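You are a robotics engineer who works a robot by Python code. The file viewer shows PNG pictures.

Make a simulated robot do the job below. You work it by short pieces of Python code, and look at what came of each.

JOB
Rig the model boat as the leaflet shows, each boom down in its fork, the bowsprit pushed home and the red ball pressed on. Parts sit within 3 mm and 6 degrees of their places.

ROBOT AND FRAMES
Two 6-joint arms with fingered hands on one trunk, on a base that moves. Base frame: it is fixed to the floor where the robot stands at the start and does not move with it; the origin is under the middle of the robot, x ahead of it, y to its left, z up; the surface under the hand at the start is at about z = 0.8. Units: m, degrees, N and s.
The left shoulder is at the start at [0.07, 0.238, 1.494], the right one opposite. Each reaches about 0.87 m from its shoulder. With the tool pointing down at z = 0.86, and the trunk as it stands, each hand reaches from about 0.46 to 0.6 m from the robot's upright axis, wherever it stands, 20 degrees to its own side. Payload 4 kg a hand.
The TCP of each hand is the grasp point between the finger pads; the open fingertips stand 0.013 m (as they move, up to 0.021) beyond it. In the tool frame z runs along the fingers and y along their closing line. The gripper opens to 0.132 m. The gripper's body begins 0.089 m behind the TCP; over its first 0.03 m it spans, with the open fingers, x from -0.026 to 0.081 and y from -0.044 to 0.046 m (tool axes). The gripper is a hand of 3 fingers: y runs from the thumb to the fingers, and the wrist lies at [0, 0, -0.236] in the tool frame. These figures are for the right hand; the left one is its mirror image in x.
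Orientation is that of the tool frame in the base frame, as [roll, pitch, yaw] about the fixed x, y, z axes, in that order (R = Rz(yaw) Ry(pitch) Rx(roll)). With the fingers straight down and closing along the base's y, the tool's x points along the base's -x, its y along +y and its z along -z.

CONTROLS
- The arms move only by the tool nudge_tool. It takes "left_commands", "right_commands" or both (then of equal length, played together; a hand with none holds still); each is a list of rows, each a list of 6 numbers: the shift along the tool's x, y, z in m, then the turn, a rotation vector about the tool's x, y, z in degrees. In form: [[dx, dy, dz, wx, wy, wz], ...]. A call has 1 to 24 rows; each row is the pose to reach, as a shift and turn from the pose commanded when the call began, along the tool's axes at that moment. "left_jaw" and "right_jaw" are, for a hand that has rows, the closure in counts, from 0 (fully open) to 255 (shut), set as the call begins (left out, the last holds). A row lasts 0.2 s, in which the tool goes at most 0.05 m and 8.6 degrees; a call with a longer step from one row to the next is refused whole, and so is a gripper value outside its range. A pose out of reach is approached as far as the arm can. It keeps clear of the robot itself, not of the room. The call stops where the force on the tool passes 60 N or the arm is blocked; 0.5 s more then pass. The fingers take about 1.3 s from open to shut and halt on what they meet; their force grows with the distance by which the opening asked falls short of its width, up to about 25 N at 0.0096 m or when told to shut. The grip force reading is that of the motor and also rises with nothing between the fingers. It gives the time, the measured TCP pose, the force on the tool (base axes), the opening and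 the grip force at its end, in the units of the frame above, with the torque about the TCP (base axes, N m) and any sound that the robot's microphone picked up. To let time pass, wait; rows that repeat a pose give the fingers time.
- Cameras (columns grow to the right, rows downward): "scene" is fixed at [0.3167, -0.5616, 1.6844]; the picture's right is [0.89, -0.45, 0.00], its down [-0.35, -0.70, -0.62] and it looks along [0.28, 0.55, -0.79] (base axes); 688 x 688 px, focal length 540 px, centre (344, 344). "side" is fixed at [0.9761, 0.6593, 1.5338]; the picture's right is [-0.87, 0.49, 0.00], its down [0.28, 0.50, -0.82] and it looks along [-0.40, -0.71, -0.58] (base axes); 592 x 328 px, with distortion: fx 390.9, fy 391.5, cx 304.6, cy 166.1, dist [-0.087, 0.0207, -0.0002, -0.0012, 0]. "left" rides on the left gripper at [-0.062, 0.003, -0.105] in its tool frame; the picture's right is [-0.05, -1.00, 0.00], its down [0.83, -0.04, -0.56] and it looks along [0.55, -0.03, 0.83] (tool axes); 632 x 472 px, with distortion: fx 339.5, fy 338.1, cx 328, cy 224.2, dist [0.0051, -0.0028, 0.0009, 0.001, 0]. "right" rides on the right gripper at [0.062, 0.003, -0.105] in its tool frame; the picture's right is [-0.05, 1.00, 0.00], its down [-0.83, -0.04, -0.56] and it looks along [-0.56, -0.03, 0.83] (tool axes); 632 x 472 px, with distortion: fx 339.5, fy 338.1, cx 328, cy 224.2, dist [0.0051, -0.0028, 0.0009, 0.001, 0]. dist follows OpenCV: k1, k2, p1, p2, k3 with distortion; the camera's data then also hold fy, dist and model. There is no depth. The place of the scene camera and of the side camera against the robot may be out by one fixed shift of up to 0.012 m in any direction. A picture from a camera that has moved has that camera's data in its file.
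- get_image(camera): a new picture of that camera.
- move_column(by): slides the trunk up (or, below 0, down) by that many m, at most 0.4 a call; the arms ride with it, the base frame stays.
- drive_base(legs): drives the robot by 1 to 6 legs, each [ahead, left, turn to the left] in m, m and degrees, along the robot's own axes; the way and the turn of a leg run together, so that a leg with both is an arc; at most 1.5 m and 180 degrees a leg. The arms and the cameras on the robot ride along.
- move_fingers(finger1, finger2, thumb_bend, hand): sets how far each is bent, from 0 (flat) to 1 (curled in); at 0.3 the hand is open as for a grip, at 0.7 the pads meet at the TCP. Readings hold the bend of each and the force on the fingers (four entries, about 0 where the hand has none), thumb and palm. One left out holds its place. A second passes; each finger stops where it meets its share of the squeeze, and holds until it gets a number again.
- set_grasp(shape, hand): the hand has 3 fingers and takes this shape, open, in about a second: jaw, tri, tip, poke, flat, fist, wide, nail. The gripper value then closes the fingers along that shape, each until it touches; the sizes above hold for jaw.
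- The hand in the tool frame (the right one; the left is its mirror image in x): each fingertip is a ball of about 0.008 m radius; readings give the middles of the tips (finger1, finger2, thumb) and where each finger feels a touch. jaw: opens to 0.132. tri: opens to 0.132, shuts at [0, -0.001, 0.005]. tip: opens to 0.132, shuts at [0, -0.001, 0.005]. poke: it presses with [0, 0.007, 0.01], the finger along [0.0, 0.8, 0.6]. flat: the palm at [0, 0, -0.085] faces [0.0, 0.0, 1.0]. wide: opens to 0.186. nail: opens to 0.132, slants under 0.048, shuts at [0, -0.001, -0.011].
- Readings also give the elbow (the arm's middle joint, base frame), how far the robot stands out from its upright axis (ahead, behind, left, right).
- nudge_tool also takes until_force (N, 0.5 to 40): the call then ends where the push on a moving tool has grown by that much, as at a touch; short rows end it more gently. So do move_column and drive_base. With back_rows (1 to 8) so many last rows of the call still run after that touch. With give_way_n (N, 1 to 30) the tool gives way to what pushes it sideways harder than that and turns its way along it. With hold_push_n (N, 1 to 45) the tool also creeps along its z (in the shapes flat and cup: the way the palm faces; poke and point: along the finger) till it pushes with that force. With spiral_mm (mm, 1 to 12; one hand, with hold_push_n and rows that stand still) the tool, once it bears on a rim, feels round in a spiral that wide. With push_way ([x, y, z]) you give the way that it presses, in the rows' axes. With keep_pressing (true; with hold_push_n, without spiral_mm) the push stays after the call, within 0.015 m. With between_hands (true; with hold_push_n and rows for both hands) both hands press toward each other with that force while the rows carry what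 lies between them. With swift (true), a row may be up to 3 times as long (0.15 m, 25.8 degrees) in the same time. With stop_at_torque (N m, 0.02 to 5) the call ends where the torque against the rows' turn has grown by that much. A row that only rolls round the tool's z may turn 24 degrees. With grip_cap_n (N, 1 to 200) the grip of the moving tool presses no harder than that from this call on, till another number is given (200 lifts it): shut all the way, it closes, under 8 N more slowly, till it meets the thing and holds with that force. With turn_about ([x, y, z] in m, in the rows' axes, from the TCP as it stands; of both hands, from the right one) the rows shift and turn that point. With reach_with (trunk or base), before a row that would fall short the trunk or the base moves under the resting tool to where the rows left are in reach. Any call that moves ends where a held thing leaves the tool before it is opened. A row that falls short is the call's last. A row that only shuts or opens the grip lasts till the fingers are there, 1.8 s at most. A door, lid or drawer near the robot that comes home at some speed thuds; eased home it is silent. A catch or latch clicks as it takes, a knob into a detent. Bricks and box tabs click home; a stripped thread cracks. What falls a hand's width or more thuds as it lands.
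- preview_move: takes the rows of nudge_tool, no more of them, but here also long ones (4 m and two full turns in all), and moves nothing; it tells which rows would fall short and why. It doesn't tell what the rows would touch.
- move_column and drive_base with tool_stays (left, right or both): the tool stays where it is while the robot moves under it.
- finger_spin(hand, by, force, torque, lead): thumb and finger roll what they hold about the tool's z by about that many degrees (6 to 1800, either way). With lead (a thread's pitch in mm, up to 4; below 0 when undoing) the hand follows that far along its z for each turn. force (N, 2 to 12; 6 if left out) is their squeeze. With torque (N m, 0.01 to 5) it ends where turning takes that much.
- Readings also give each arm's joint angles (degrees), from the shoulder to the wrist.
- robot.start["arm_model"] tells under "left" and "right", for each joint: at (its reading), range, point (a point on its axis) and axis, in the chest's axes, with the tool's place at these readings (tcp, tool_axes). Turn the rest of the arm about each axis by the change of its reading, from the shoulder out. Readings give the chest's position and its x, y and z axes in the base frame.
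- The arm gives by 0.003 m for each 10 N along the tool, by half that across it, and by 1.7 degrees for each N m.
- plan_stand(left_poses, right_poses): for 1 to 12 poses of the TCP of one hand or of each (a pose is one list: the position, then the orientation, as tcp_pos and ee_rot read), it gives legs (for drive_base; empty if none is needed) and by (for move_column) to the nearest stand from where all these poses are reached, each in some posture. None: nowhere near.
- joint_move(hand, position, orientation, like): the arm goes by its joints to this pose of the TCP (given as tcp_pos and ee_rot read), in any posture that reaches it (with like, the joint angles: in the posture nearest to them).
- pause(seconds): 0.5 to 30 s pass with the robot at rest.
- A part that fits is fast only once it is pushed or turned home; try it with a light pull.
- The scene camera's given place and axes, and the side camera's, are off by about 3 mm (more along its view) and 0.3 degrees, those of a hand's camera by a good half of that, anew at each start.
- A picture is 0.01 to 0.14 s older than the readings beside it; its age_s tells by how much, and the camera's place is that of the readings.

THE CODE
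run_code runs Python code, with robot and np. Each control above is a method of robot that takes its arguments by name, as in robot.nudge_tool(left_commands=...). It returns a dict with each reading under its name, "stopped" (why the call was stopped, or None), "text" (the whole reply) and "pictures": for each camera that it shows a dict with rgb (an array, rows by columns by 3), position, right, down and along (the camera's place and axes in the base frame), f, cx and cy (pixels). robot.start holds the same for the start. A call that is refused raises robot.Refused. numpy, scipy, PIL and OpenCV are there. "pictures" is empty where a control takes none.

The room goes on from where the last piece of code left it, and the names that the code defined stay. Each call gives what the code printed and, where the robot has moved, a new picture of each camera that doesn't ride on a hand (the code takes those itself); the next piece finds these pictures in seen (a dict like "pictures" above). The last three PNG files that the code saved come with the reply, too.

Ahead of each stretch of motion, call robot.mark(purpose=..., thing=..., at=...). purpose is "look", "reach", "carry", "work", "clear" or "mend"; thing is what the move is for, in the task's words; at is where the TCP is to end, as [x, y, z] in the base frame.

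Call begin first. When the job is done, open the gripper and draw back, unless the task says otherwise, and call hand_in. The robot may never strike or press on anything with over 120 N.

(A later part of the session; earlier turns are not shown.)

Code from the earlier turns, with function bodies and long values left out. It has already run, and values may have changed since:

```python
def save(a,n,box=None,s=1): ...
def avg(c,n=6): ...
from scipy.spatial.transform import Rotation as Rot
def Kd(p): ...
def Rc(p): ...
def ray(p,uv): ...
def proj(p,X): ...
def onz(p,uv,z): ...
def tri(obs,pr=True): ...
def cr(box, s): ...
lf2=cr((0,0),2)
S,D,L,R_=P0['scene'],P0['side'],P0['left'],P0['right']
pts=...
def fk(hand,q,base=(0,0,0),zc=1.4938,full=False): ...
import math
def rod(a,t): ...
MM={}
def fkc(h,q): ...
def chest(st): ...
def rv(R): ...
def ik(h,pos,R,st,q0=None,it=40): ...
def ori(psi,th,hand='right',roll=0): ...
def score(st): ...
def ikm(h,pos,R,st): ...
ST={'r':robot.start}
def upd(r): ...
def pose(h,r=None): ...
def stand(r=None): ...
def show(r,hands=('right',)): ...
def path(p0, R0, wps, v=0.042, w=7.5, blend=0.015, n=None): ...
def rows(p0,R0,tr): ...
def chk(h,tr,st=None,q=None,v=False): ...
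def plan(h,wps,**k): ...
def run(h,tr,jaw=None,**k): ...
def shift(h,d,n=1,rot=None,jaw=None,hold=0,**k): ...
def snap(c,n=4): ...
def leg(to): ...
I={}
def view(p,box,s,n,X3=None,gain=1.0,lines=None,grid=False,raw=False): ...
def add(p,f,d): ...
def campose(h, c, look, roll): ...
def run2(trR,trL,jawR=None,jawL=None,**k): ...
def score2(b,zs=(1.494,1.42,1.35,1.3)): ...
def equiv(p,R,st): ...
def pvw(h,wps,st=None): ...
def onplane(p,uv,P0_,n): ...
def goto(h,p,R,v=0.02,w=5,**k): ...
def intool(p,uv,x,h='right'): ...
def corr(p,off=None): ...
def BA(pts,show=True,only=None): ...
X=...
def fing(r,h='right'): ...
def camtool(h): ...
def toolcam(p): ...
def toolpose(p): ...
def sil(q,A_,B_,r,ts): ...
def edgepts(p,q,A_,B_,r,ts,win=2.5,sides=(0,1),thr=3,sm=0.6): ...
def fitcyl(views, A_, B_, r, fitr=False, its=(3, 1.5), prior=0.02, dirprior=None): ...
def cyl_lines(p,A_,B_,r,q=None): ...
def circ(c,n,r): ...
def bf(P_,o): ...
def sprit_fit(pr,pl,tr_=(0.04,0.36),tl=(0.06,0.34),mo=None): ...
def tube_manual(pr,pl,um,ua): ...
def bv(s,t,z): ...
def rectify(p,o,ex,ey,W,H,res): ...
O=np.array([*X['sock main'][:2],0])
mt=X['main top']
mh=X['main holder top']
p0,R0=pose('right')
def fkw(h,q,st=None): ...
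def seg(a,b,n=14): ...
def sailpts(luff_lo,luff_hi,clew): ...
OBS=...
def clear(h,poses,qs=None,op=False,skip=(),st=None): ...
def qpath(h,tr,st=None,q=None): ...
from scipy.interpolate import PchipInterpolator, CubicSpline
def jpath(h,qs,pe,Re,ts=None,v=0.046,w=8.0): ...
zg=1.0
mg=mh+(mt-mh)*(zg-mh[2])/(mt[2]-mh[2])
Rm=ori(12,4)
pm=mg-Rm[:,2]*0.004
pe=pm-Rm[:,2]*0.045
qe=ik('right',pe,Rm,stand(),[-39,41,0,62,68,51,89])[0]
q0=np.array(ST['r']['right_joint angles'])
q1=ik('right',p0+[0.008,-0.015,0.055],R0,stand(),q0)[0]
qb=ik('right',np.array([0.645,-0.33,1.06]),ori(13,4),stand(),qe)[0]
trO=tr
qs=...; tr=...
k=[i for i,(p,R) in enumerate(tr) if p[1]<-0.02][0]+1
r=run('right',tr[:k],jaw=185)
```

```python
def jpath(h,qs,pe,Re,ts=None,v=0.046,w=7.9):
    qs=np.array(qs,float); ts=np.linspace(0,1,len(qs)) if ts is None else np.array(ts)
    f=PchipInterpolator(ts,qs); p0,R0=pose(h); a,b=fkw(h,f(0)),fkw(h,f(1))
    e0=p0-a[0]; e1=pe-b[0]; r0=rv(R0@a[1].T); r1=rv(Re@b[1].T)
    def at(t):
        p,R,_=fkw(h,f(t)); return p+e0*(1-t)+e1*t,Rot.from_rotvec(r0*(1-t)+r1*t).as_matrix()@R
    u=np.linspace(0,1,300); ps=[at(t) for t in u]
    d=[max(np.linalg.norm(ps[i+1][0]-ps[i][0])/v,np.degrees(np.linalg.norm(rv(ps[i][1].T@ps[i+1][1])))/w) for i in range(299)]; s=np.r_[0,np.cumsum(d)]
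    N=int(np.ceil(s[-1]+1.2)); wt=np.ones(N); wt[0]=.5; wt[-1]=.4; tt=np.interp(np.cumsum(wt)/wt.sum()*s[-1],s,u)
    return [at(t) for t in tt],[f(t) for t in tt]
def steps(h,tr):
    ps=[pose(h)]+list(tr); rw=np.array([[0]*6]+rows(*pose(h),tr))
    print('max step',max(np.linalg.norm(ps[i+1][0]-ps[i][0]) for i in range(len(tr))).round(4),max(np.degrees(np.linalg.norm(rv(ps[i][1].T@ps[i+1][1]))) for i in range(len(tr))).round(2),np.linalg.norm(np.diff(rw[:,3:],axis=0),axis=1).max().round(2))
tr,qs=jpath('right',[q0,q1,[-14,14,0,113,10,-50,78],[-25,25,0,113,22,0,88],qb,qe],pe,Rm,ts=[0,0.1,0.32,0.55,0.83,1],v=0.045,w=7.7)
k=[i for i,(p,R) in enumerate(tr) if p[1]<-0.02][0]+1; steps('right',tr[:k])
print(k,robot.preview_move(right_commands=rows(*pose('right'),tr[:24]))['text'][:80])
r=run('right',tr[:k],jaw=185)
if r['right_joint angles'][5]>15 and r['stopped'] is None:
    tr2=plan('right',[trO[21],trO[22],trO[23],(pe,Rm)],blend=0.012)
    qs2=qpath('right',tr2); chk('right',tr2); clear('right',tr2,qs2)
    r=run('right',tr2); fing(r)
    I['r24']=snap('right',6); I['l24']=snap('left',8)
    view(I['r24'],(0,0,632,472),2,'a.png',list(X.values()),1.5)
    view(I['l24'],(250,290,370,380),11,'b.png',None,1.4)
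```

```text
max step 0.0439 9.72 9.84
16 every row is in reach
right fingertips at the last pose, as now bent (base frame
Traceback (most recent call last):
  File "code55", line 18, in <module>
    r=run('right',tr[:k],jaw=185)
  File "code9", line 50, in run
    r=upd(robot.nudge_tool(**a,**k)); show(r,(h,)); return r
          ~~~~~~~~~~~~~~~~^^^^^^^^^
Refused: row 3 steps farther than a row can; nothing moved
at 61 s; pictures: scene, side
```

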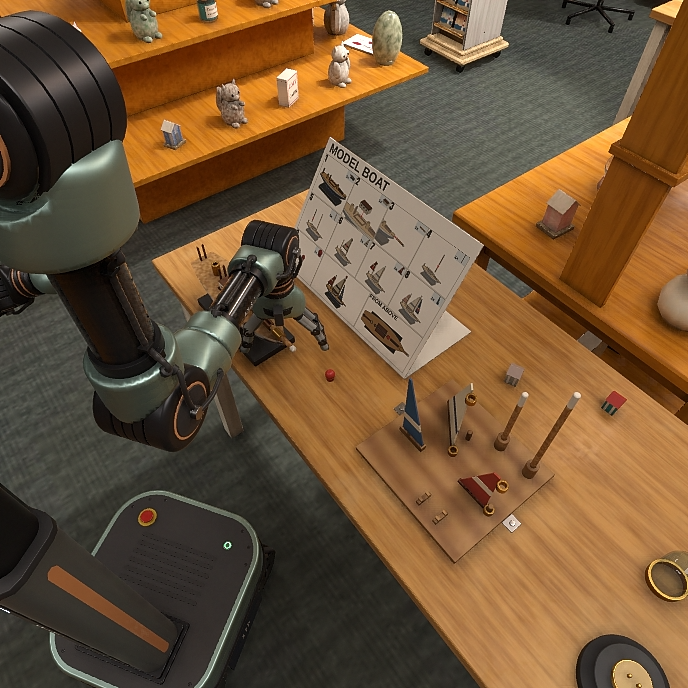

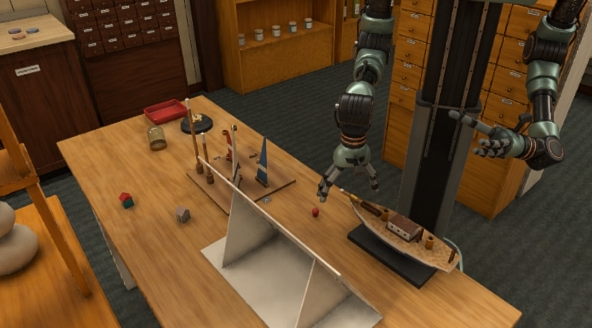

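```python
for h in MM:
    t=list(MM[h]); t[4]=Rot.from_matrix(t[4]).as_matrix(); MM[h]=tuple(t)
def rv(R):
    v=np.array([R[2,1]-R[1,2],R[0,2]-R[2,0],R[1,0]-R[0,1]]); n=np.linalg.norm(v); a=math.atan2(n/2,(np.trace(R)-1)/2)
    return v*(a/n) if n>1e-9 else v*0.5
tr,qs=jpath('right',[q0,q1,[-14,14,0,113,10,-50,78],[-25,25,0,113,22,0,88],qb,qe],pe,Rm,ts=[0,0.1,0.32,0.55,0.83,1],v=0.045,w=7.9)
k=[i for i,(p,R) in enumerate(tr) if p[1]<-0.02][0]+1; steps('right',tr[:k])
print(k,robot.preview_move(right_commands=rows(*pose('right'),tr[:24]))['text'][:80])
r=run('right',tr[:k],jaw=185)
if r['right_joint angles'][5]>15 and r['stopped'] is None:
    tr2=plan('right',[trO[21],trO[22],trO[23],(pe,Rm)],blend=0.012)
    qs2=qpath('right',tr2); chk('right',tr2); clear('right',tr2,qs2)
    r=run('right',tr2); fing(r)
    I['r24']=snap('right',6); I['l24']=snap('left',8)
    view(I['r24'],(0,0,632,472),2,'a.png',list(X.values()),1.5)
    view(I['l24'],(250,290,370,380),11,'b.png',None,1.4)
```

```text
max step 0.0447 7.85 7.94
17 every row is in reach
right fingertips at the last pose, as now bent (base frame
t 65.8 stopped: None base [0.0601, -0.0493, 45.1] chest z 1.4931
  right [0.6307, -0.0436, 1.1205] [-72.5, -78.3, -63.7] F [0.4, -0.5, 0.2] M [-0.02, -0.04, -0.01] w 0.0355 g 0.1 q [-44.4, 37.1, 0.0, 106.7, 52.9, 36.3, 81.6]
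right 12 margins [20, 16, 12, 9, 7, 5, 4, 3, 7, 14, 22, 25] maxstep 9 q end [-41.  41.   0.  62.  66.  53.  91.] elbow [ 0.3336 -0.4104  1.2918] wrist [ 0.4966 -0.4093  1.02  ]
  clear mm {'mainmast': (27, 11, 0), 'mizmast': (59, 11, 3), 'mainsail': (35, 11, 6), 'red': (49, 11, 7)}
t 68.6 stopped: None base [0.0602, -0.0493, 45.1] chest z 1.4932
  right [0.7249, -0.3588, 1.0055] [-178.4, -86.4, 10.6] F [0.9, -0.9, 0.6] M [0.0, -0.02, -0.02] w 0.0355 g 0.1 q [-41.4, 41.3, 0.0, 62.9, 66.3, 54.2, 91.0]
  tips [[0.0111, 0.0264, 0.0043], [-0.0115, 0.0257, 0.0054], [0.0004, -0.0268, 0.0037]] touch None ff [0.1, 0.1, 0.1, 0.0, 0.0, 0.1] bend [0.59, 0.59, 0.59]
at 69 s; pictures: scene, side, a.png, b.png
```

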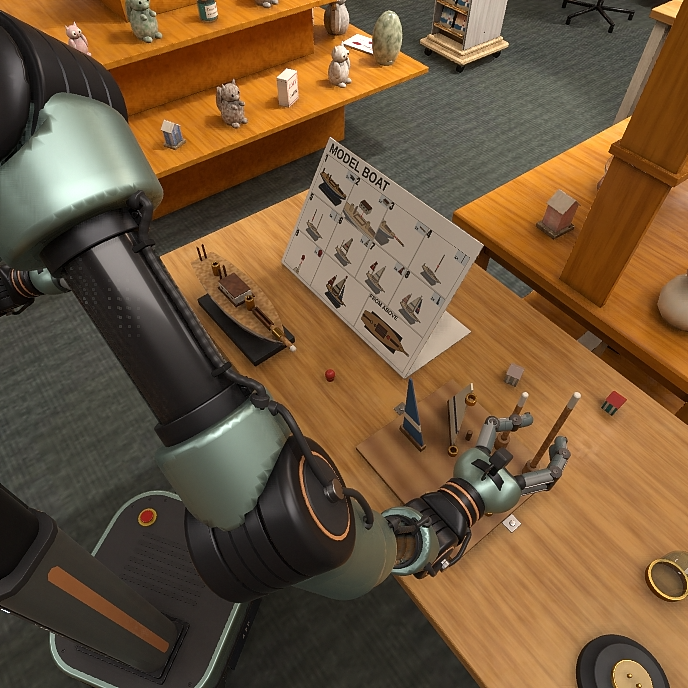

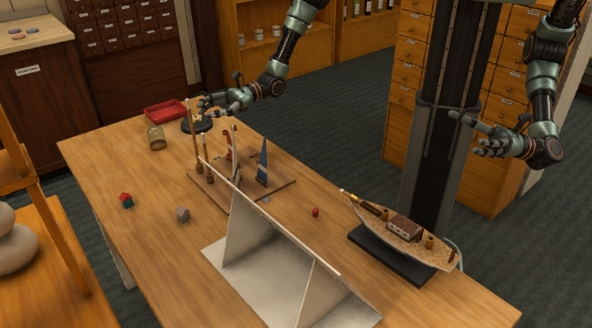

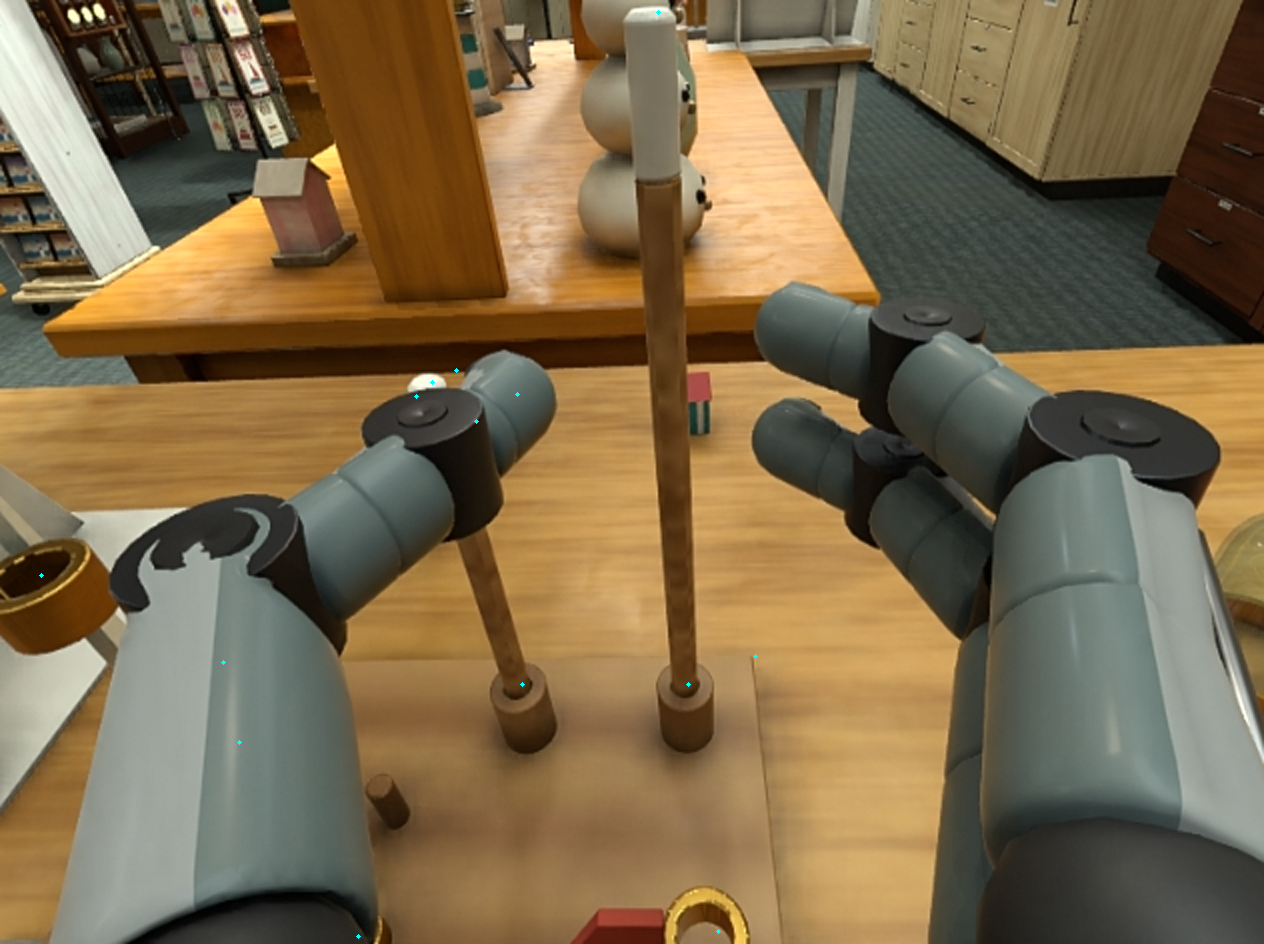

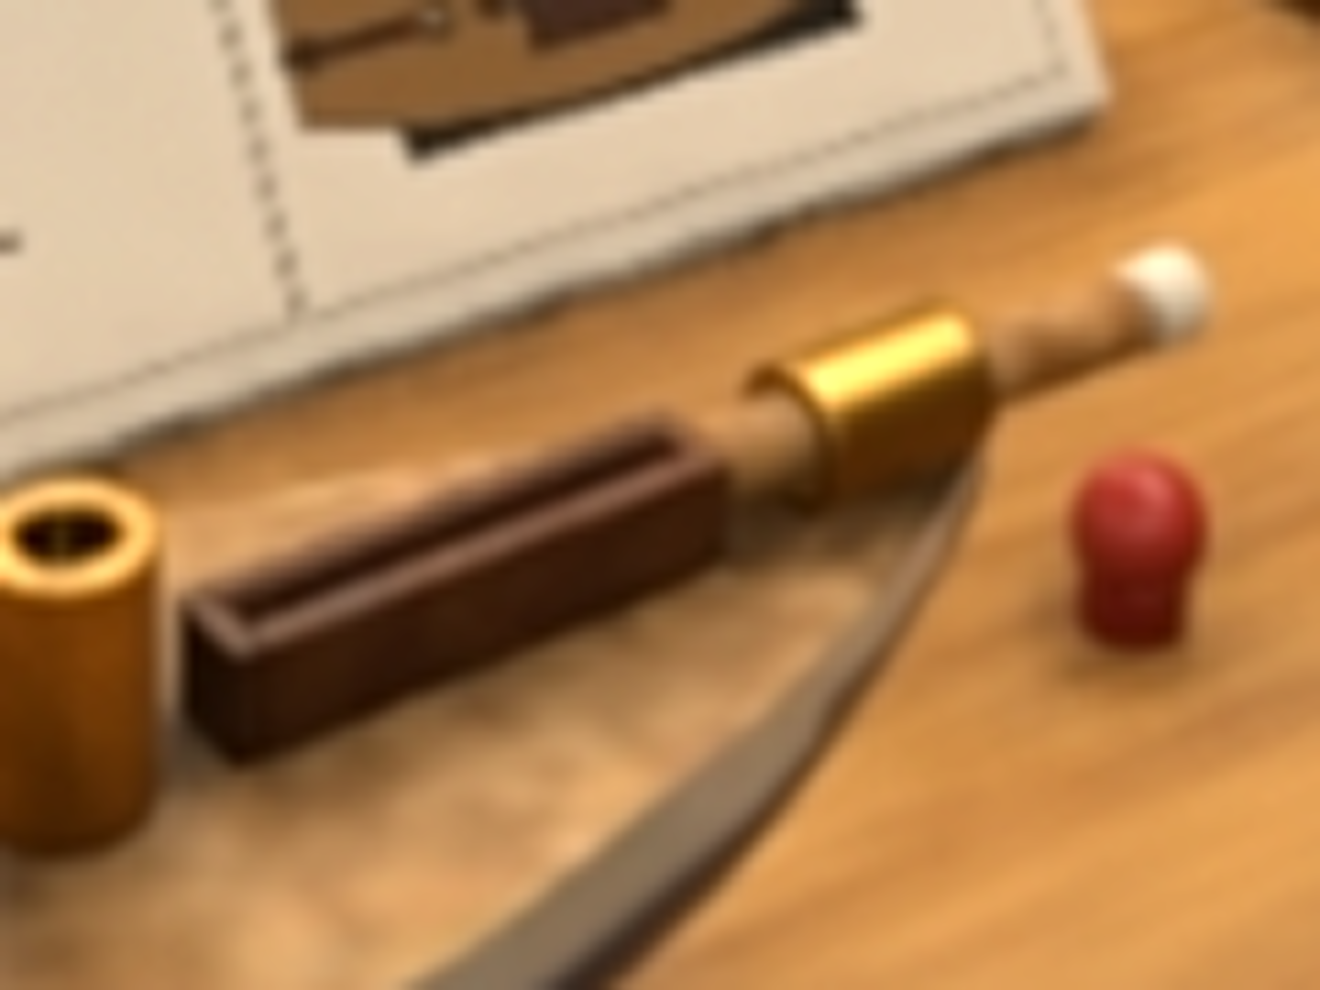

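```python
I['s24']=snap('scene',8); I['d24']=snap('side',8)
a,b,rr,_=fitcyl([(I['l24'],corr(I['l24']),np.r_[np.linspace(0.05,0.1,3),np.linspace(0.6,0.85,8)],(0,1)),(I['r23'],corr(I['r23']),np.r_[np.linspace(0.04,0.12,5),np.linspace(0.58,0.84,12)],(0,1))],O+bv(-72,0,889.5),O+bv(-143,0,887.5),0.005,its=(4,2))
print('sprit',bf(a,O),bf(b,O),'tube',bf(X['tubeA'],O),'droop',np.degrees((a[2]-b[2])/0.071))
add(I['r24'],lf2,{'main holder top':(685,685),'miz holder top':(519,685),'board corner far right':(752,658),'main top':(651,15),'red up ring':(707,927),'main up ring':(40,572)})
X=BA(pts,only=['main top','main holder top','miz top','miz holder top','main up ring','red up ring'])
mt=X['main top']; mh=X['main holder top']
a,b,rr,_=fitcyl([(I['r24'],corr(I['r24']),np.linspace(0.1,0.85,30),(0,1)),(I['r2'],corr(I['r2']),np.linspace(0.1,0.85,30),(0,1)),(S,corr(S),np.linspace(0.1,0.85,20),(0,1))],mh,mt,0.005,fitr=True,its=(3,1.5)); print(a,b)
mg=a+(b-a)*(zg-a[2])/(b[2]-a[2]); pn,Rn=toolpose(I['r24']); print('mast in tool',Rn.T@(mg-pn),pn,pose('right')[0])
```

```text
fit n [10, 34] mad px 0.04 r 5.0
sprit [-71.99  -0.47 889.02] [-142.96    0.8   885.94] tube [-84.29  -0.03 889.55] droop 2.4832620844599074
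scene [-1.1955  4.2594  4.7631] [-0.1758  0.0896 -0.0233]
side [0.7409 5.1008 3.6632] [-0.0964  0.1832  0.039 ]
left [-0.3341  0.9507  1.1529] [-0.067  -0.0504  0.0432]
right [0.3103 0.7792 0.8494] [ 0.0452 -0.0403 -0.0713]
per-image mm [('l', [0.0, 0.6, -0.1], [-0.17, -0.05, 0.05]), ('l', [-0.0, -0.2, 0.2], [0.02, -0.08, -0.02]), ('l', [0.1, -0.0, -0.1], [0.02, 0.03, -0.02]), ('r', [-0.1, -0.0, -0.1], [-0.01, -0.01, -0.02]), ('r', [-0.2, 0.0, 0.1], [-0.03, -0.01, -0.01]), ('r', [0.0, -0.2, -0.3], [0.02, -0.01, 0.03])]
main top [ 0.7753 -0.3494  1.0584] [[0.0, -0.1], [0.2, -0.0], [0.0, 0.0], [0.0, 0.0]]
main holder top [ 0.776  -0.3494  0.8376] [[0.2, -0.1], [-0.3, -0.5], [-0.1, -0.4], [-0.1, -0.0], [-0.1, -0.1]]
miz top [ 0.7636 -0.2861  0.9782] [[-0.3, -0.0], [0.0, -0.2], [0.1, 0.1], [-0.0, 0.1], [0.1, 0.0], [-0.1, 0.1]]
miz holder top [ 0.7643 -0.2853  0.8378] [[0.1, 0.3], [-0.3, -0.7], [0.5, -0.1], [0.0, 0.1], [-0.1, -0.0]]
main up ring [ 0.6799 -0.2602  0.99  ] [[-0.1, 0.2], [-0.6, -0.0], [-0.2, -0.2], [-0.0, 0.1]]
red up ring [ 0.6742 -0.3747  0.9149] [[0.2, -0.3], [-0.1, -0.0], [-0.7, -0.3], [0.3, 0.1]]
  fit n [60, 59, 40] mad px 0.11 r 4.92
[ 0.7754 -0.3494  0.8376] [ 0.7753 -0.3491  1.0584]
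mast in tool [-0.      0.0017  0.0528] [ 0.7235 -0.3588  1.0034] [ 0.7249 -0.3588  1.0055]
at 69 s; pictures: none, as the robot has not moved
```

```python
pn,Rn=pose('right')
r=shift('right',Rn@np.array([0,0.0018,0.0478]),n=4,jaw=205)
I['r25']=snap('right',6)
pn,Rn=toolpose(I['r25']); mg=a+(b-a)*(pn[2]-a[2])/(b[2]-a[2]); print('mast in tool',Rn.T@(mg-pn),pose('right')[1].T@(mg-pose('right')[0]))
def rod_in_tool(p,r=0.005,x0=(0.03,-0.14),zc=0.0045,ts=None,prior=0.02):
    tc=toolcam(p); ts=np.r_[np.linspace(0.0,0.07,5),np.linspace(0.36,0.95,25)] if ts is None else ts
    return fitcyl([(p,tc,ts,(0,1))],(x0[0],0,zc),(x0[1],0,zc),r,its=(8,3,1.5),prior=prior)[:2]
print(rod_in_tool(I['r25'],r=0.005,x0=(0.025,-0.14),ts=np.linspace(0,1,40)))
view(I['r25'],(150,0,500,472),2,'a.png',None,1.2)
```

```text
t 70.0 stopped: None base [0.0602, -0.0493, 45.1] chest z 1.4932
  right [0.772, -0.3514, 1.0003] [-178.6, -86.2, 10.9] F [0.1, 0.3, -0.2] M [-0.02, -0.01, 0.01] w 0.0256 g 0.0 q [-32.3, 41.9, 0.0, 54.4, 60.6, 49.9, 95.9]
mast in tool [ 0.0002 -0.0023  0.0038] [ 0.0007 -0.0014  0.0037]
  fit n [80] mad px 0.09 r 5.0
(array([ 0.025 , -0.0019,  0.0035]), array([-0.14  , -0.0015,  0.0164]))
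at 70 s; pictures: scene, side, a.png
```

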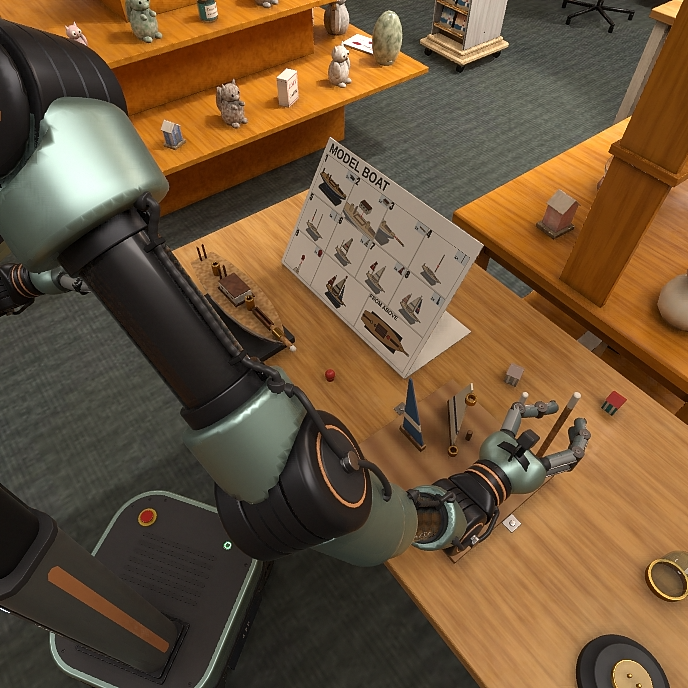

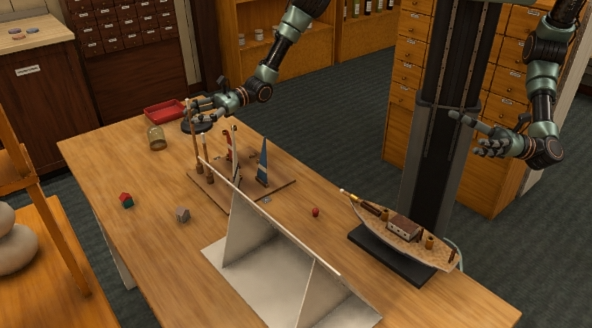

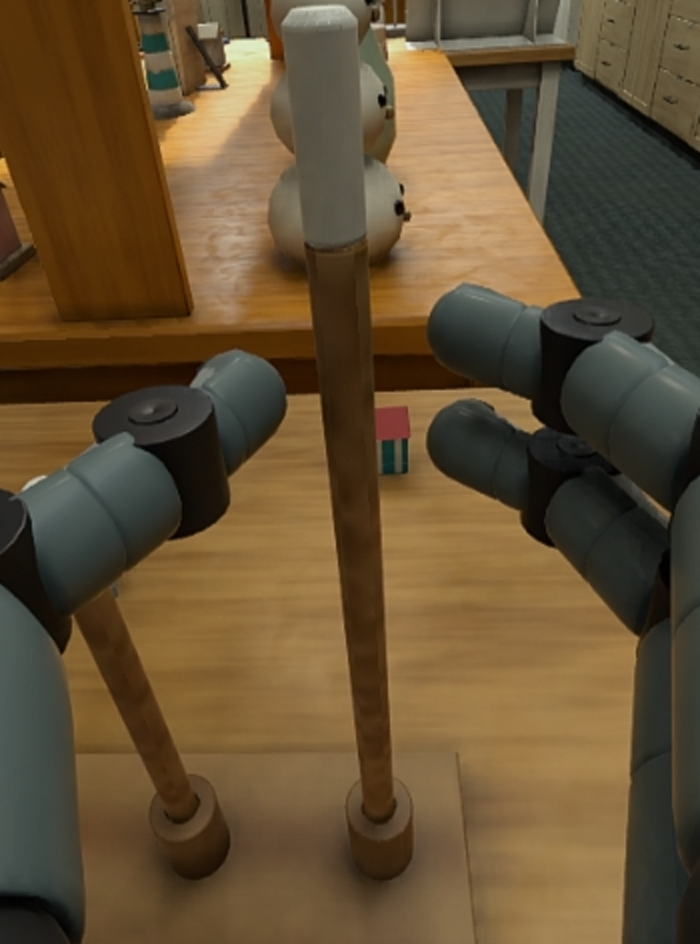

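```python
r=shift('right',(0,0,0),jaw=255,grip_cap_n=16); fing(r)
I['r26']=snap('right',4); print(rod_in_tool(I['r26'],x0=(0.028,-0.14),zc=0.006))
robot.mark(purpose='carry',thing='tall mast',at=[0.469,0.152,1.075])
r=shift('right',(0,0,0.045),n=6,until_force=4); fing(r)
I['r27']=snap('right',6); print(rod_in_tool(I['r27'],x0=(0.028,-0.14),zc=0.006))
view(I['r26'],(150,0,500,472),2,'a.png',None,1.2); view(I['r27'],(150,0,500,472),2,'b.png',None,1.2)
```

```text
t 71.3 stopped: None base [0.0601, -0.0493, 45.1] chest z 1.4931
  right [0.7718, -0.3515, 1.0004] [-179.0, -86.3, 11.2] F [-0.7, 1.2, -0.6] M [-0.02, 0.01, -0.05] w 0.0066 g 16.2 q [-32.3, 41.9, 0.0, 54.5, 60.6, 49.9, 95.8]
  tips [[0.0121, 0.0115, 0.0053], [-0.0124, 0.0119, 0.005], [-0.0001, -0.0111, 0.0047]] touch [[0.0119, 0.0064, 0.0043], [-0.0111, 0.006, 0.0062], [0.0002, -0.0036, 0.005]] ff [4.6, 4.9, 0.0, 0.0, 9.3, 0.1] bend [0.68, 0.68, 0.69]
  fit n [59] mad px 0.1 r 5.0
(array([0.028 , 0.0006, 0.0042]), array([-0.14  , -0.0012,  0.0165]))
t 73.4 stopped: None base [0.0601, -0.0493, 45.1] chest z 1.4915
  right [0.7726, -0.3513, 1.0457] [-178.7, -86.3, 11.0] F [0.1, -0.2, -0.3] M [0.0, -0.01, 0.01] w 0.0061 g 16.1 q [-44.4, 50.2, 0.0, 69.4, 78.1, 51.2, 86.3]
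  tips [[0.0121, 0.0115, 0.0053], [-0.0124, 0.0119, 0.005], [-0.0001, -0.0111, 0.0047]] touch [[0.0116, 0.0063, 0.004], [-0.0108, 0.0059, 0.0063], [0.0001, -0.0041, 0.005]] ff [7.3, 7.2, 0.0, 0.0, 14.2, 0.0] bend [0.68, 0.68, 0.69]
  fit n [60] mad px 0.09 r 5.0
(array([0.028 , 0.0011, 0.004 ]), array([-0.14  , -0.0005,  0.0182]))
at 73 s; pictures: scene, side, a.png, b.png
```

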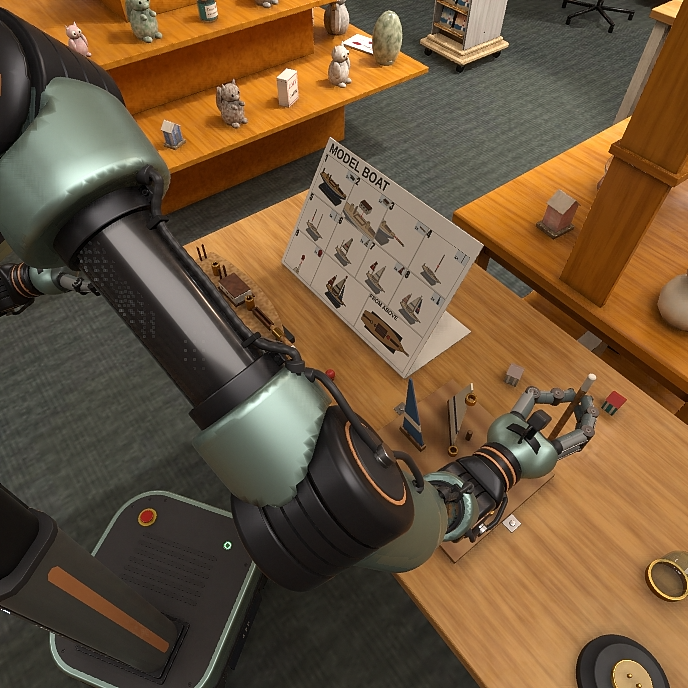

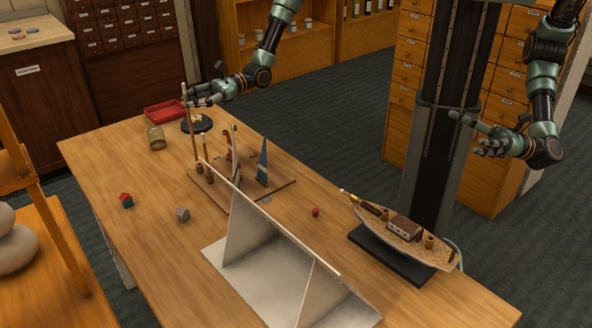

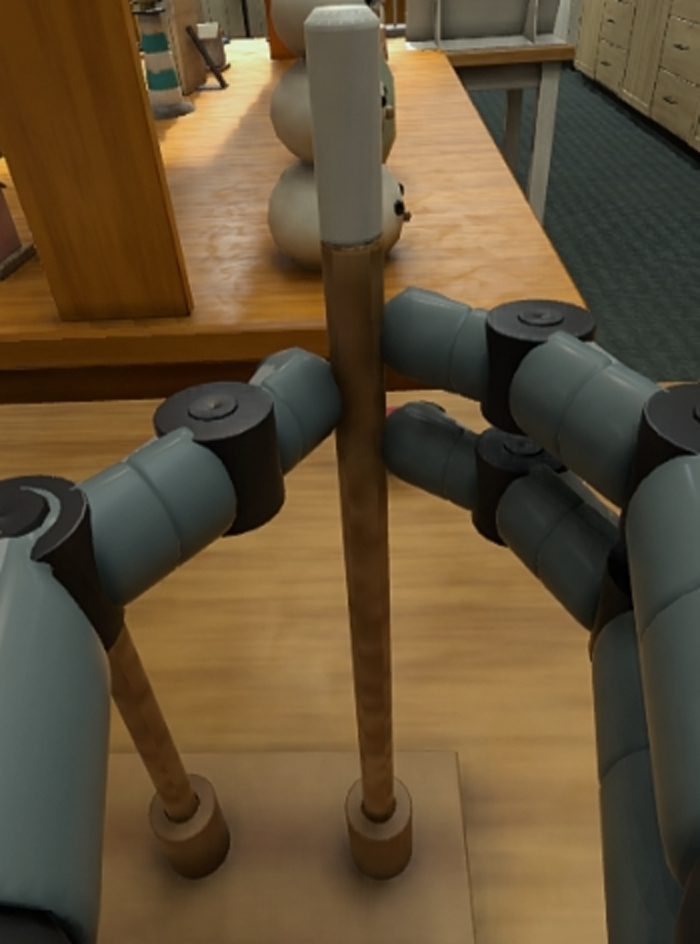

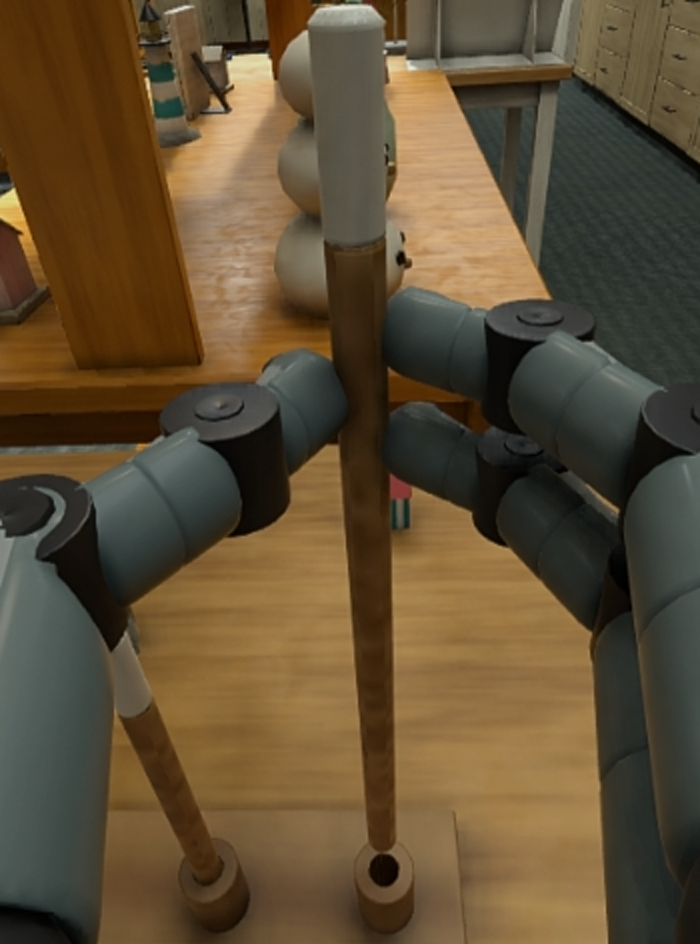

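```python
OBS.pop('mainmast')
qn=np.array(ST['r']['right_joint angles'])
for xy in [(0.76,-0.34),(0.72,-0.32),(0.67,-0.305),(0.62,-0.29),(0.58,-0.26),(0.57,-0.19),(0.67,-0.2),(0.72,-0.25),(0.56,-0.1),(0.52,0.02)]:
    print(xy,{z:[int(ik('right',(*xy,z),ori(psi,4),stand(),qn)[1]) for psi in (-30,-15,0,15,30)] for z in (1.07,1.11,1.21)})
for psi in (45,55,65,75,85):
    print(psi,[ik('right',(0.468,0.152,z),ori(psi,4),stand(),[-10,5,0,110,-60,30,130])[0].round() for z in (1.12,1.07)])
```

```text
(0.76, -0.34) {1.07: [34, 23, 15, 12, 16], 1.11: [28, 14, 3, -1, 1], 1.21: [-99, -99, -99, -99, -99]}
(0.72, -0.32) {1.07: [31, 20, 12, 8, 9], 1.11: [26, 13, 1, -5, -6], 1.21: [-99, -99, -99, -99, -99]}
(0.67, -0.305) {1.07: [27, 17, 9, 3, 2], 1.11: [22, 10, 0, -8, -11], 1.21: [-99, -99, -99, -99, -99]}
(0.62, -0.29) {1.07: [23, 14, 6, 0, -1], 1.11: [19, 8, -1, -9, -13], 1.21: [2, -99, -99, -99, -99]}
(0.58, -0.26) {1.07: [21, 14, 6, 0, -2], 1.11: [19, 9, 0, -7, -12], 1.21: [5, -3, -99, -99, -99]}
(0.57, -0.19) {1.07: [8, 13, 13, 7, 3], 1.11: [7, 14, 9, 1, -4], 1.21: [6, 4, -2, -22, -99]}
(0.67, -0.2) {1.07: [23, 29, 22, 15, 10], 1.11: [26, 27, 17, 7, 0], 1.21: [16, 11, -99, -99, -99]}
(0.72, -0.25) {1.07: [35, 30, 21, 14, 12], 1.11: [32, 25, 13, 4, -1], 1.21: [14, -99, -99, -99, -99]}
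(0.56, -0.1) {1.07: [-5, -2, 5, 16, 12], 1.11: [-8, -4, 4, 12, 7], 1.21: [-21, -16, 1, 3, -9]}
(0.52, 0.02) {1.07: [-21, -21, -17, -8, 3], 1.11: [-26, -27, -23, -13, 2], 1.21: [-45, -56, -54, -33, -3]}
45 [array([-41., -26.,   0., 116., -63.,  17., 131.]), array([-37., -20.,   0., 105., -34.,  19., 106.])]
55 [array([-39., -14.,   0., 118., -76.,  18., 152.]), array([-36., -11.,   0., 107., -51.,  20., 129.])]
65 [array([-37.,  -3.,   0., 118., -79.,  22., 164.]), array([-34.,  -2.,   0., 107., -60.,  24., 145.])]
75 [array([-34.,   8.,   0., 116., -76.,  27., 169.]), array([-31.,   6.,   0., 105., -64.,  30., 154.])]
85 [array([-30.,  16.,   0., 113., -71.,  34., 171.]), array([-27.,  12.,   0., 102., -65.,  38., 160.])]
at 73 s; pictures: none, as the robot has not moved
```

```python
footT=np.array([-0.191,-0.001,0.0205])
def held_clear(poses,ptsT,skip=()):
    best={}
    for i,(p,R) in enumerate(poses):
        W=p+np.array(ptsT)@R.T
        for k,Pn in OBS.items():
            if k in skip: continue
            d=np.linalg.norm(W[:,None]-Pn[None],axis=2).min()-0.009
            if k not in best or d<best[k][0]: best[k]=(d,i)
    print('  held clear mm',{k:(int(v[0]*1000),v[1]) for k,v in best.items() if v[0]<0.07})
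def dense(h,tr,n=4):
    ps=[pose(h)]+list(tr); out=[]
    for (p,R),(p2,R2) in zip(ps[:-1],ps[1:]):
        for t in np.arange(1,n+1)/n: out.append((p+(p2-p)*t,R@Rot.from_rotvec(rv(R.T@R2)*t).as_matrix()))
    return out
Re=ori(63,4.3); pe=np.array([*X['sock main'][:2],0.922])-Re@footT; print(pe)
tr=plan('right',[((0.74,-0.338,1.085),ori(-5,4)),((0.668,-0.308,1.095),ori(-15,4)),((0.575,-0.27,1.095),ori(-15,4)),((0.56,-0.18,1.10),ori(-8,4)),((0.555,-0.09,1.11),ori(16,4)),((0.525,0.03,1.125),ori(38,4)),(pe+[0.012,-0.02,0.008],ori(58,4)),(pe,Re)],blend=0.012,w=7.8)
qs=qpath('right',tr); chk('right',tr); clear('right',tr,qs); held_clear(dense('right',tr),seg(footT,(0.05,0,0.002),25)); steps('right',tr)
print(np.array(qs).round().tolist())
print(robot.preview_move(right_commands=rows(*pose('right'),tr))['text'])
```

```text
[0.4672 0.1501 1.114 ]
right 20 margins [18, 14, 12, 12, 12, 11, 10, 11, 14, 14, 13, 13, 13, 14, 13, 11, 8, 6, 5, 4] maxstep 45 q end [-38.  -5.   0. 117. -77.  21. 161.] elbow [ 0.1389 -0.2687  1.2207] wrist [ 0.3602 -0.0599  1.1318]
  clear mm {'mizmast': (65, 0, 3), 'mainsail': (54, 0, 6)}
  held clear mm {'mizmast': (44, 10), 'mainsail': (32, 19), 'red': (37, 17), 'jib': (43, 36), 'boat': (8, 79)}
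max step 0.0405 7.51 7.51
[[-48.0, 51.0, 0.0, 76.0, 88.0, 53.0, 78.0], [-52.0, 54.0, 0.0, 87.0, 105.0, 60.0, 64.0], [-54.0, 54.0, 0.0, 96.0, 116.0, 68.0, 54.0], [-54.0, 49.0, 0.0, 104.0, 117.0, 73.0, 45.0], [-54.0, 42.0, 0.0, 109.0, 115.0, 77.0, 38.0], [-55.0, 34.0, 0.0, 113.0, 108.0, 76.0, 35.0], [-56.0, 24.0, 0.0, 115.0, 100.0, 73.0, 32.0], [-55.0, 17.0, 0.0, 117.0, 93.0, 67.0, 29.0], [-52.0, 10.0, 0.0, 118.0, 87.0, 61.0, 26.0], [-52.0, 6.0, 0.0, 118.0, 81.0, 54.0, 26.0], [-53.0, 6.0, 0.0, 119.0, 77.0, 48.0, 29.0], [-53.0, 7.0, 0.0, 120.0, 73.0, 42.0, 31.0], [-53.0, 8.0, 0.0, 121.0, 68.0, 35.0, 34.0], [-52.0, 6.0, 0.0, 121.0, 61.0, 28.0, 38.0], [-50.0, 4.0, 0.0, 122.0, 51.0, 20.0, 45.0], [-47.0, 2.0, 0.0, 122.0, 31.0, 13.0, 61.0], [-45.0, -1.0, 0.0, 121.0, -14.0, 10.0, 103.0], [-42.0, -3.0, 0.0, 120.0, -57.0, 13.0, 143.0], [-39.0, -4.0, 0.0, 118.0, -73.0, 18.0, 158.0], [-38.0, -5.0, 0.0, 117.0, -77.0, 21.0, 161.0]]
every row is in reach
right fingertips at the last pose, as now bent (base frame): [[0.483, 0.15, 1.125], [0.482, 0.149, 1.101], [0.463, 0.159, 1.113]]
at 73 s; pictures: scene, side
```

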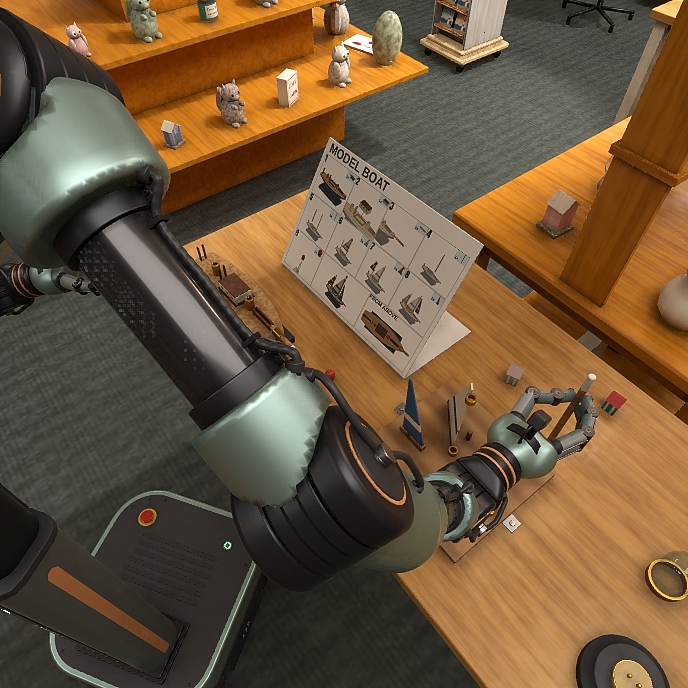

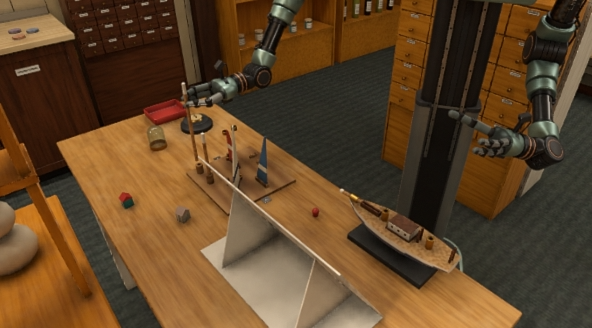

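```python
tr=plan('right',[((0.74,-0.338,1.085),ori(-5,4)),((0.668,-0.308,1.095),ori(-14,4)),((0.575,-0.27,1.09),ori(-14,4)),((0.56,-0.18,1.08),ori(-2,4)),((0.562,-0.08,1.065),ori(24,4)),((0.56,0.03,1.07),ori(48,4)),((0.525,0.115,1.112),ori(63,4)),(pe+[0.012,-0.006,0.004],Re),(pe,Re)],blend=0.012,w=7.0,v=0.04)
qs=qpath('right',tr); chk('right',tr); clear('right',tr,qs); held_clear(dense('right',tr),seg(footT,(0.05,0,0.002),25)); steps('right',tr)
print(np.array(qs).round()[10:].tolist())
pv=robot.preview_move(right_commands=rows(*pose('right'),tr))['text']; print(pv)
```

```text
right 22 margins [19, 14, 12, 11, 12, 11, 10, 10, 12, 13, 14, 15, 16, 18, 20, 23, 26, 25, 23, 15, 8, 4] maxstep 33 q end [-38.  -5.   0. 117. -77.  21. 161.] elbow [ 0.1389 -0.2687  1.2207] wrist [ 0.3602 -0.0599  1.1318]
  clear mm {'mizmast': (65, 0, 3), 'mainsail': (54, 0, 6)}
  held clear mm {'mizmast': (44, 10), 'mainsail': (31, 20), 'red': (38, 18), 'jib': (42, 37), 'boat': (8, 87), 'ball': (46, 60)}
max step 0.0399 6.99 6.99
[[-52.0, 10.0, 0.0, 112.0, 73.0, 48.0, 37.0], [-51.0, 11.0, 0.0, 111.0, 68.0, 43.0, 42.0], [-50.0, 12.0, 0.0, 110.0, 62.0, 38.0, 47.0], [-48.0, 14.0, 0.0, 109.0, 55.0, 33.0, 52.0], [-46.0, 15.0, 0.0, 109.0, 47.0, 28.0, 59.0], [-43.0, 16.0, 0.0, 108.0, 36.0, 23.0, 69.0], [-40.0, 17.0, 0.0, 108.0, 20.0, 19.0, 84.0], [-39.0, 16.0, 0.0, 111.0, -2.0, 15.0, 104.0], [-36.0, 14.0, 0.0, 113.0, -35.0, 13.0, 135.0], [-36.0, 7.0, 0.0, 116.0, -62.0, 16.0, 157.0], [-37.0, -1.0, 0.0, 117.0, -75.0, 19.0, 162.0], [-38.0, -5.0, 0.0, 117.0, -77.0, 21.0, 161.0]]
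every row is in reach
right fingertips at the last pose, as now bent (base frame): [[0.483, 0.15, 1.125], [0.482, 0.149, 1.101], [0.463, 0.159, 1.113]]
at 73 s; pictures: scene, side
```

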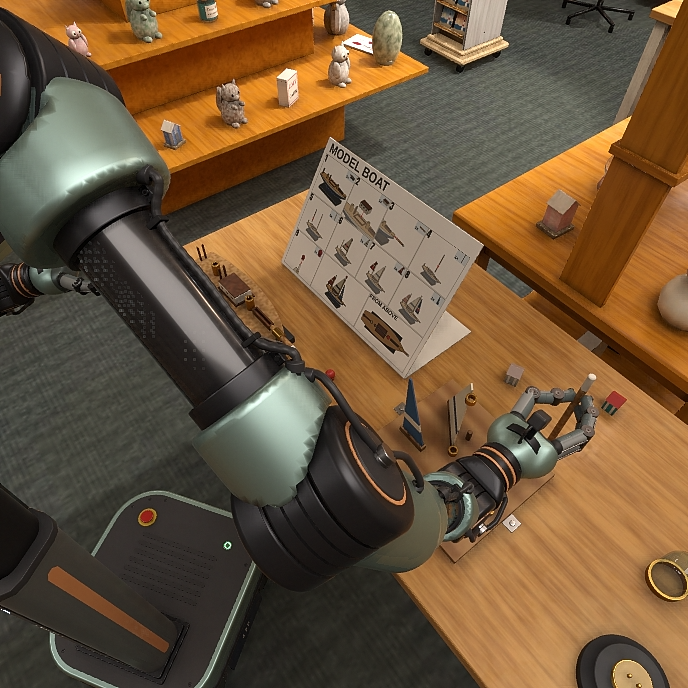

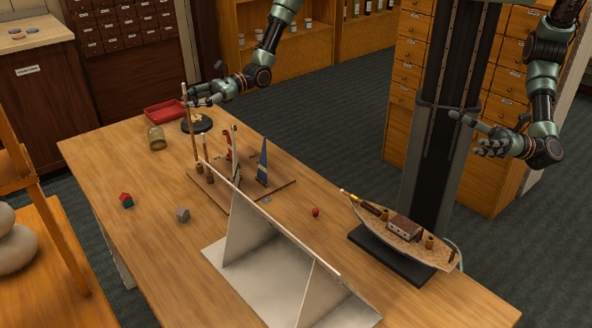

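```python
r=run('right',tr[:16])
assert r['stopped'] is None and r['right_width']>0.003
tr2=plan('right',[((0.56,0.03,1.07),ori(48,4)),((0.525,0.115,1.114),ori(63,4)),(pe+[0.012,-0.006,0.005],Re),(pe+[0,0,0.002],Re)],blend=0.012,w=3.5,v=0.02)
chk('right',tr2); r=run('right',tr2); fing(r)
I['r28']=snap('right',8); I['l28']=snap('left',8); I['s28']=snap('scene',8); I['d28']=snap('side',8)
view(I['r28'],(0,0,632,472),2,'a.png',list(X.values()),1.3); view(I['l28'],(0,0,632,472),2,'b.png',list(X.values()),1.2)
```

```text
t 77.8 stopped: None base [0.0601, -0.0493, 45.1] chest z 1.4916
  right [0.5633, 0.001, 1.0679] [-175.9, -85.9, 37.5] F [0.0, -0.2, -0.3] M [0.01, 0.0, 0.0] w 0.0062 g 16.2 q [-43.0, 15.8, 0.0, 108.2, 36.6, 22.9, 68.8]
right 12 margins [24, 25, 25, 25, 24, 24, 23, 20, 14, 10, 6, 4] maxstep 17 q end [-38.  -5.   0. 117. -78.  21. 161.] elbow [ 0.1385 -0.2688  1.2211] wrist [ 0.3602 -0.0599  1.1338]
t 80.7 stopped: None base [0.0601, -0.0493, 45.1] chest z 1.4927
  right [0.4657, 0.151, 1.1157] [176.2, -85.8, 66.6] F [0.2, 0.5, -0.4] M [0.0, 0.01, 0.01] w 0.0061 g 15.9 q [-37.9, -5.0, 0.0, 117.1, -76.7, 20.9, 159.8]
  tips [[0.0121, 0.0115, 0.0053], [-0.0122, 0.0107, 0.0041], [-0.0001, -0.0111, 0.0047]] touch [[0.0111, 0.0063, 0.0046], [-0.0108, 0.0063, 0.0062], [0.0, -0.0039, 0.0053]] ff [7.0, 6.4, 0.1, 0.0, 13.7, 0.1] bend [0.68, 0.69, 0.69]
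at 81 s; pictures: scene, side, a.png, b.png
```

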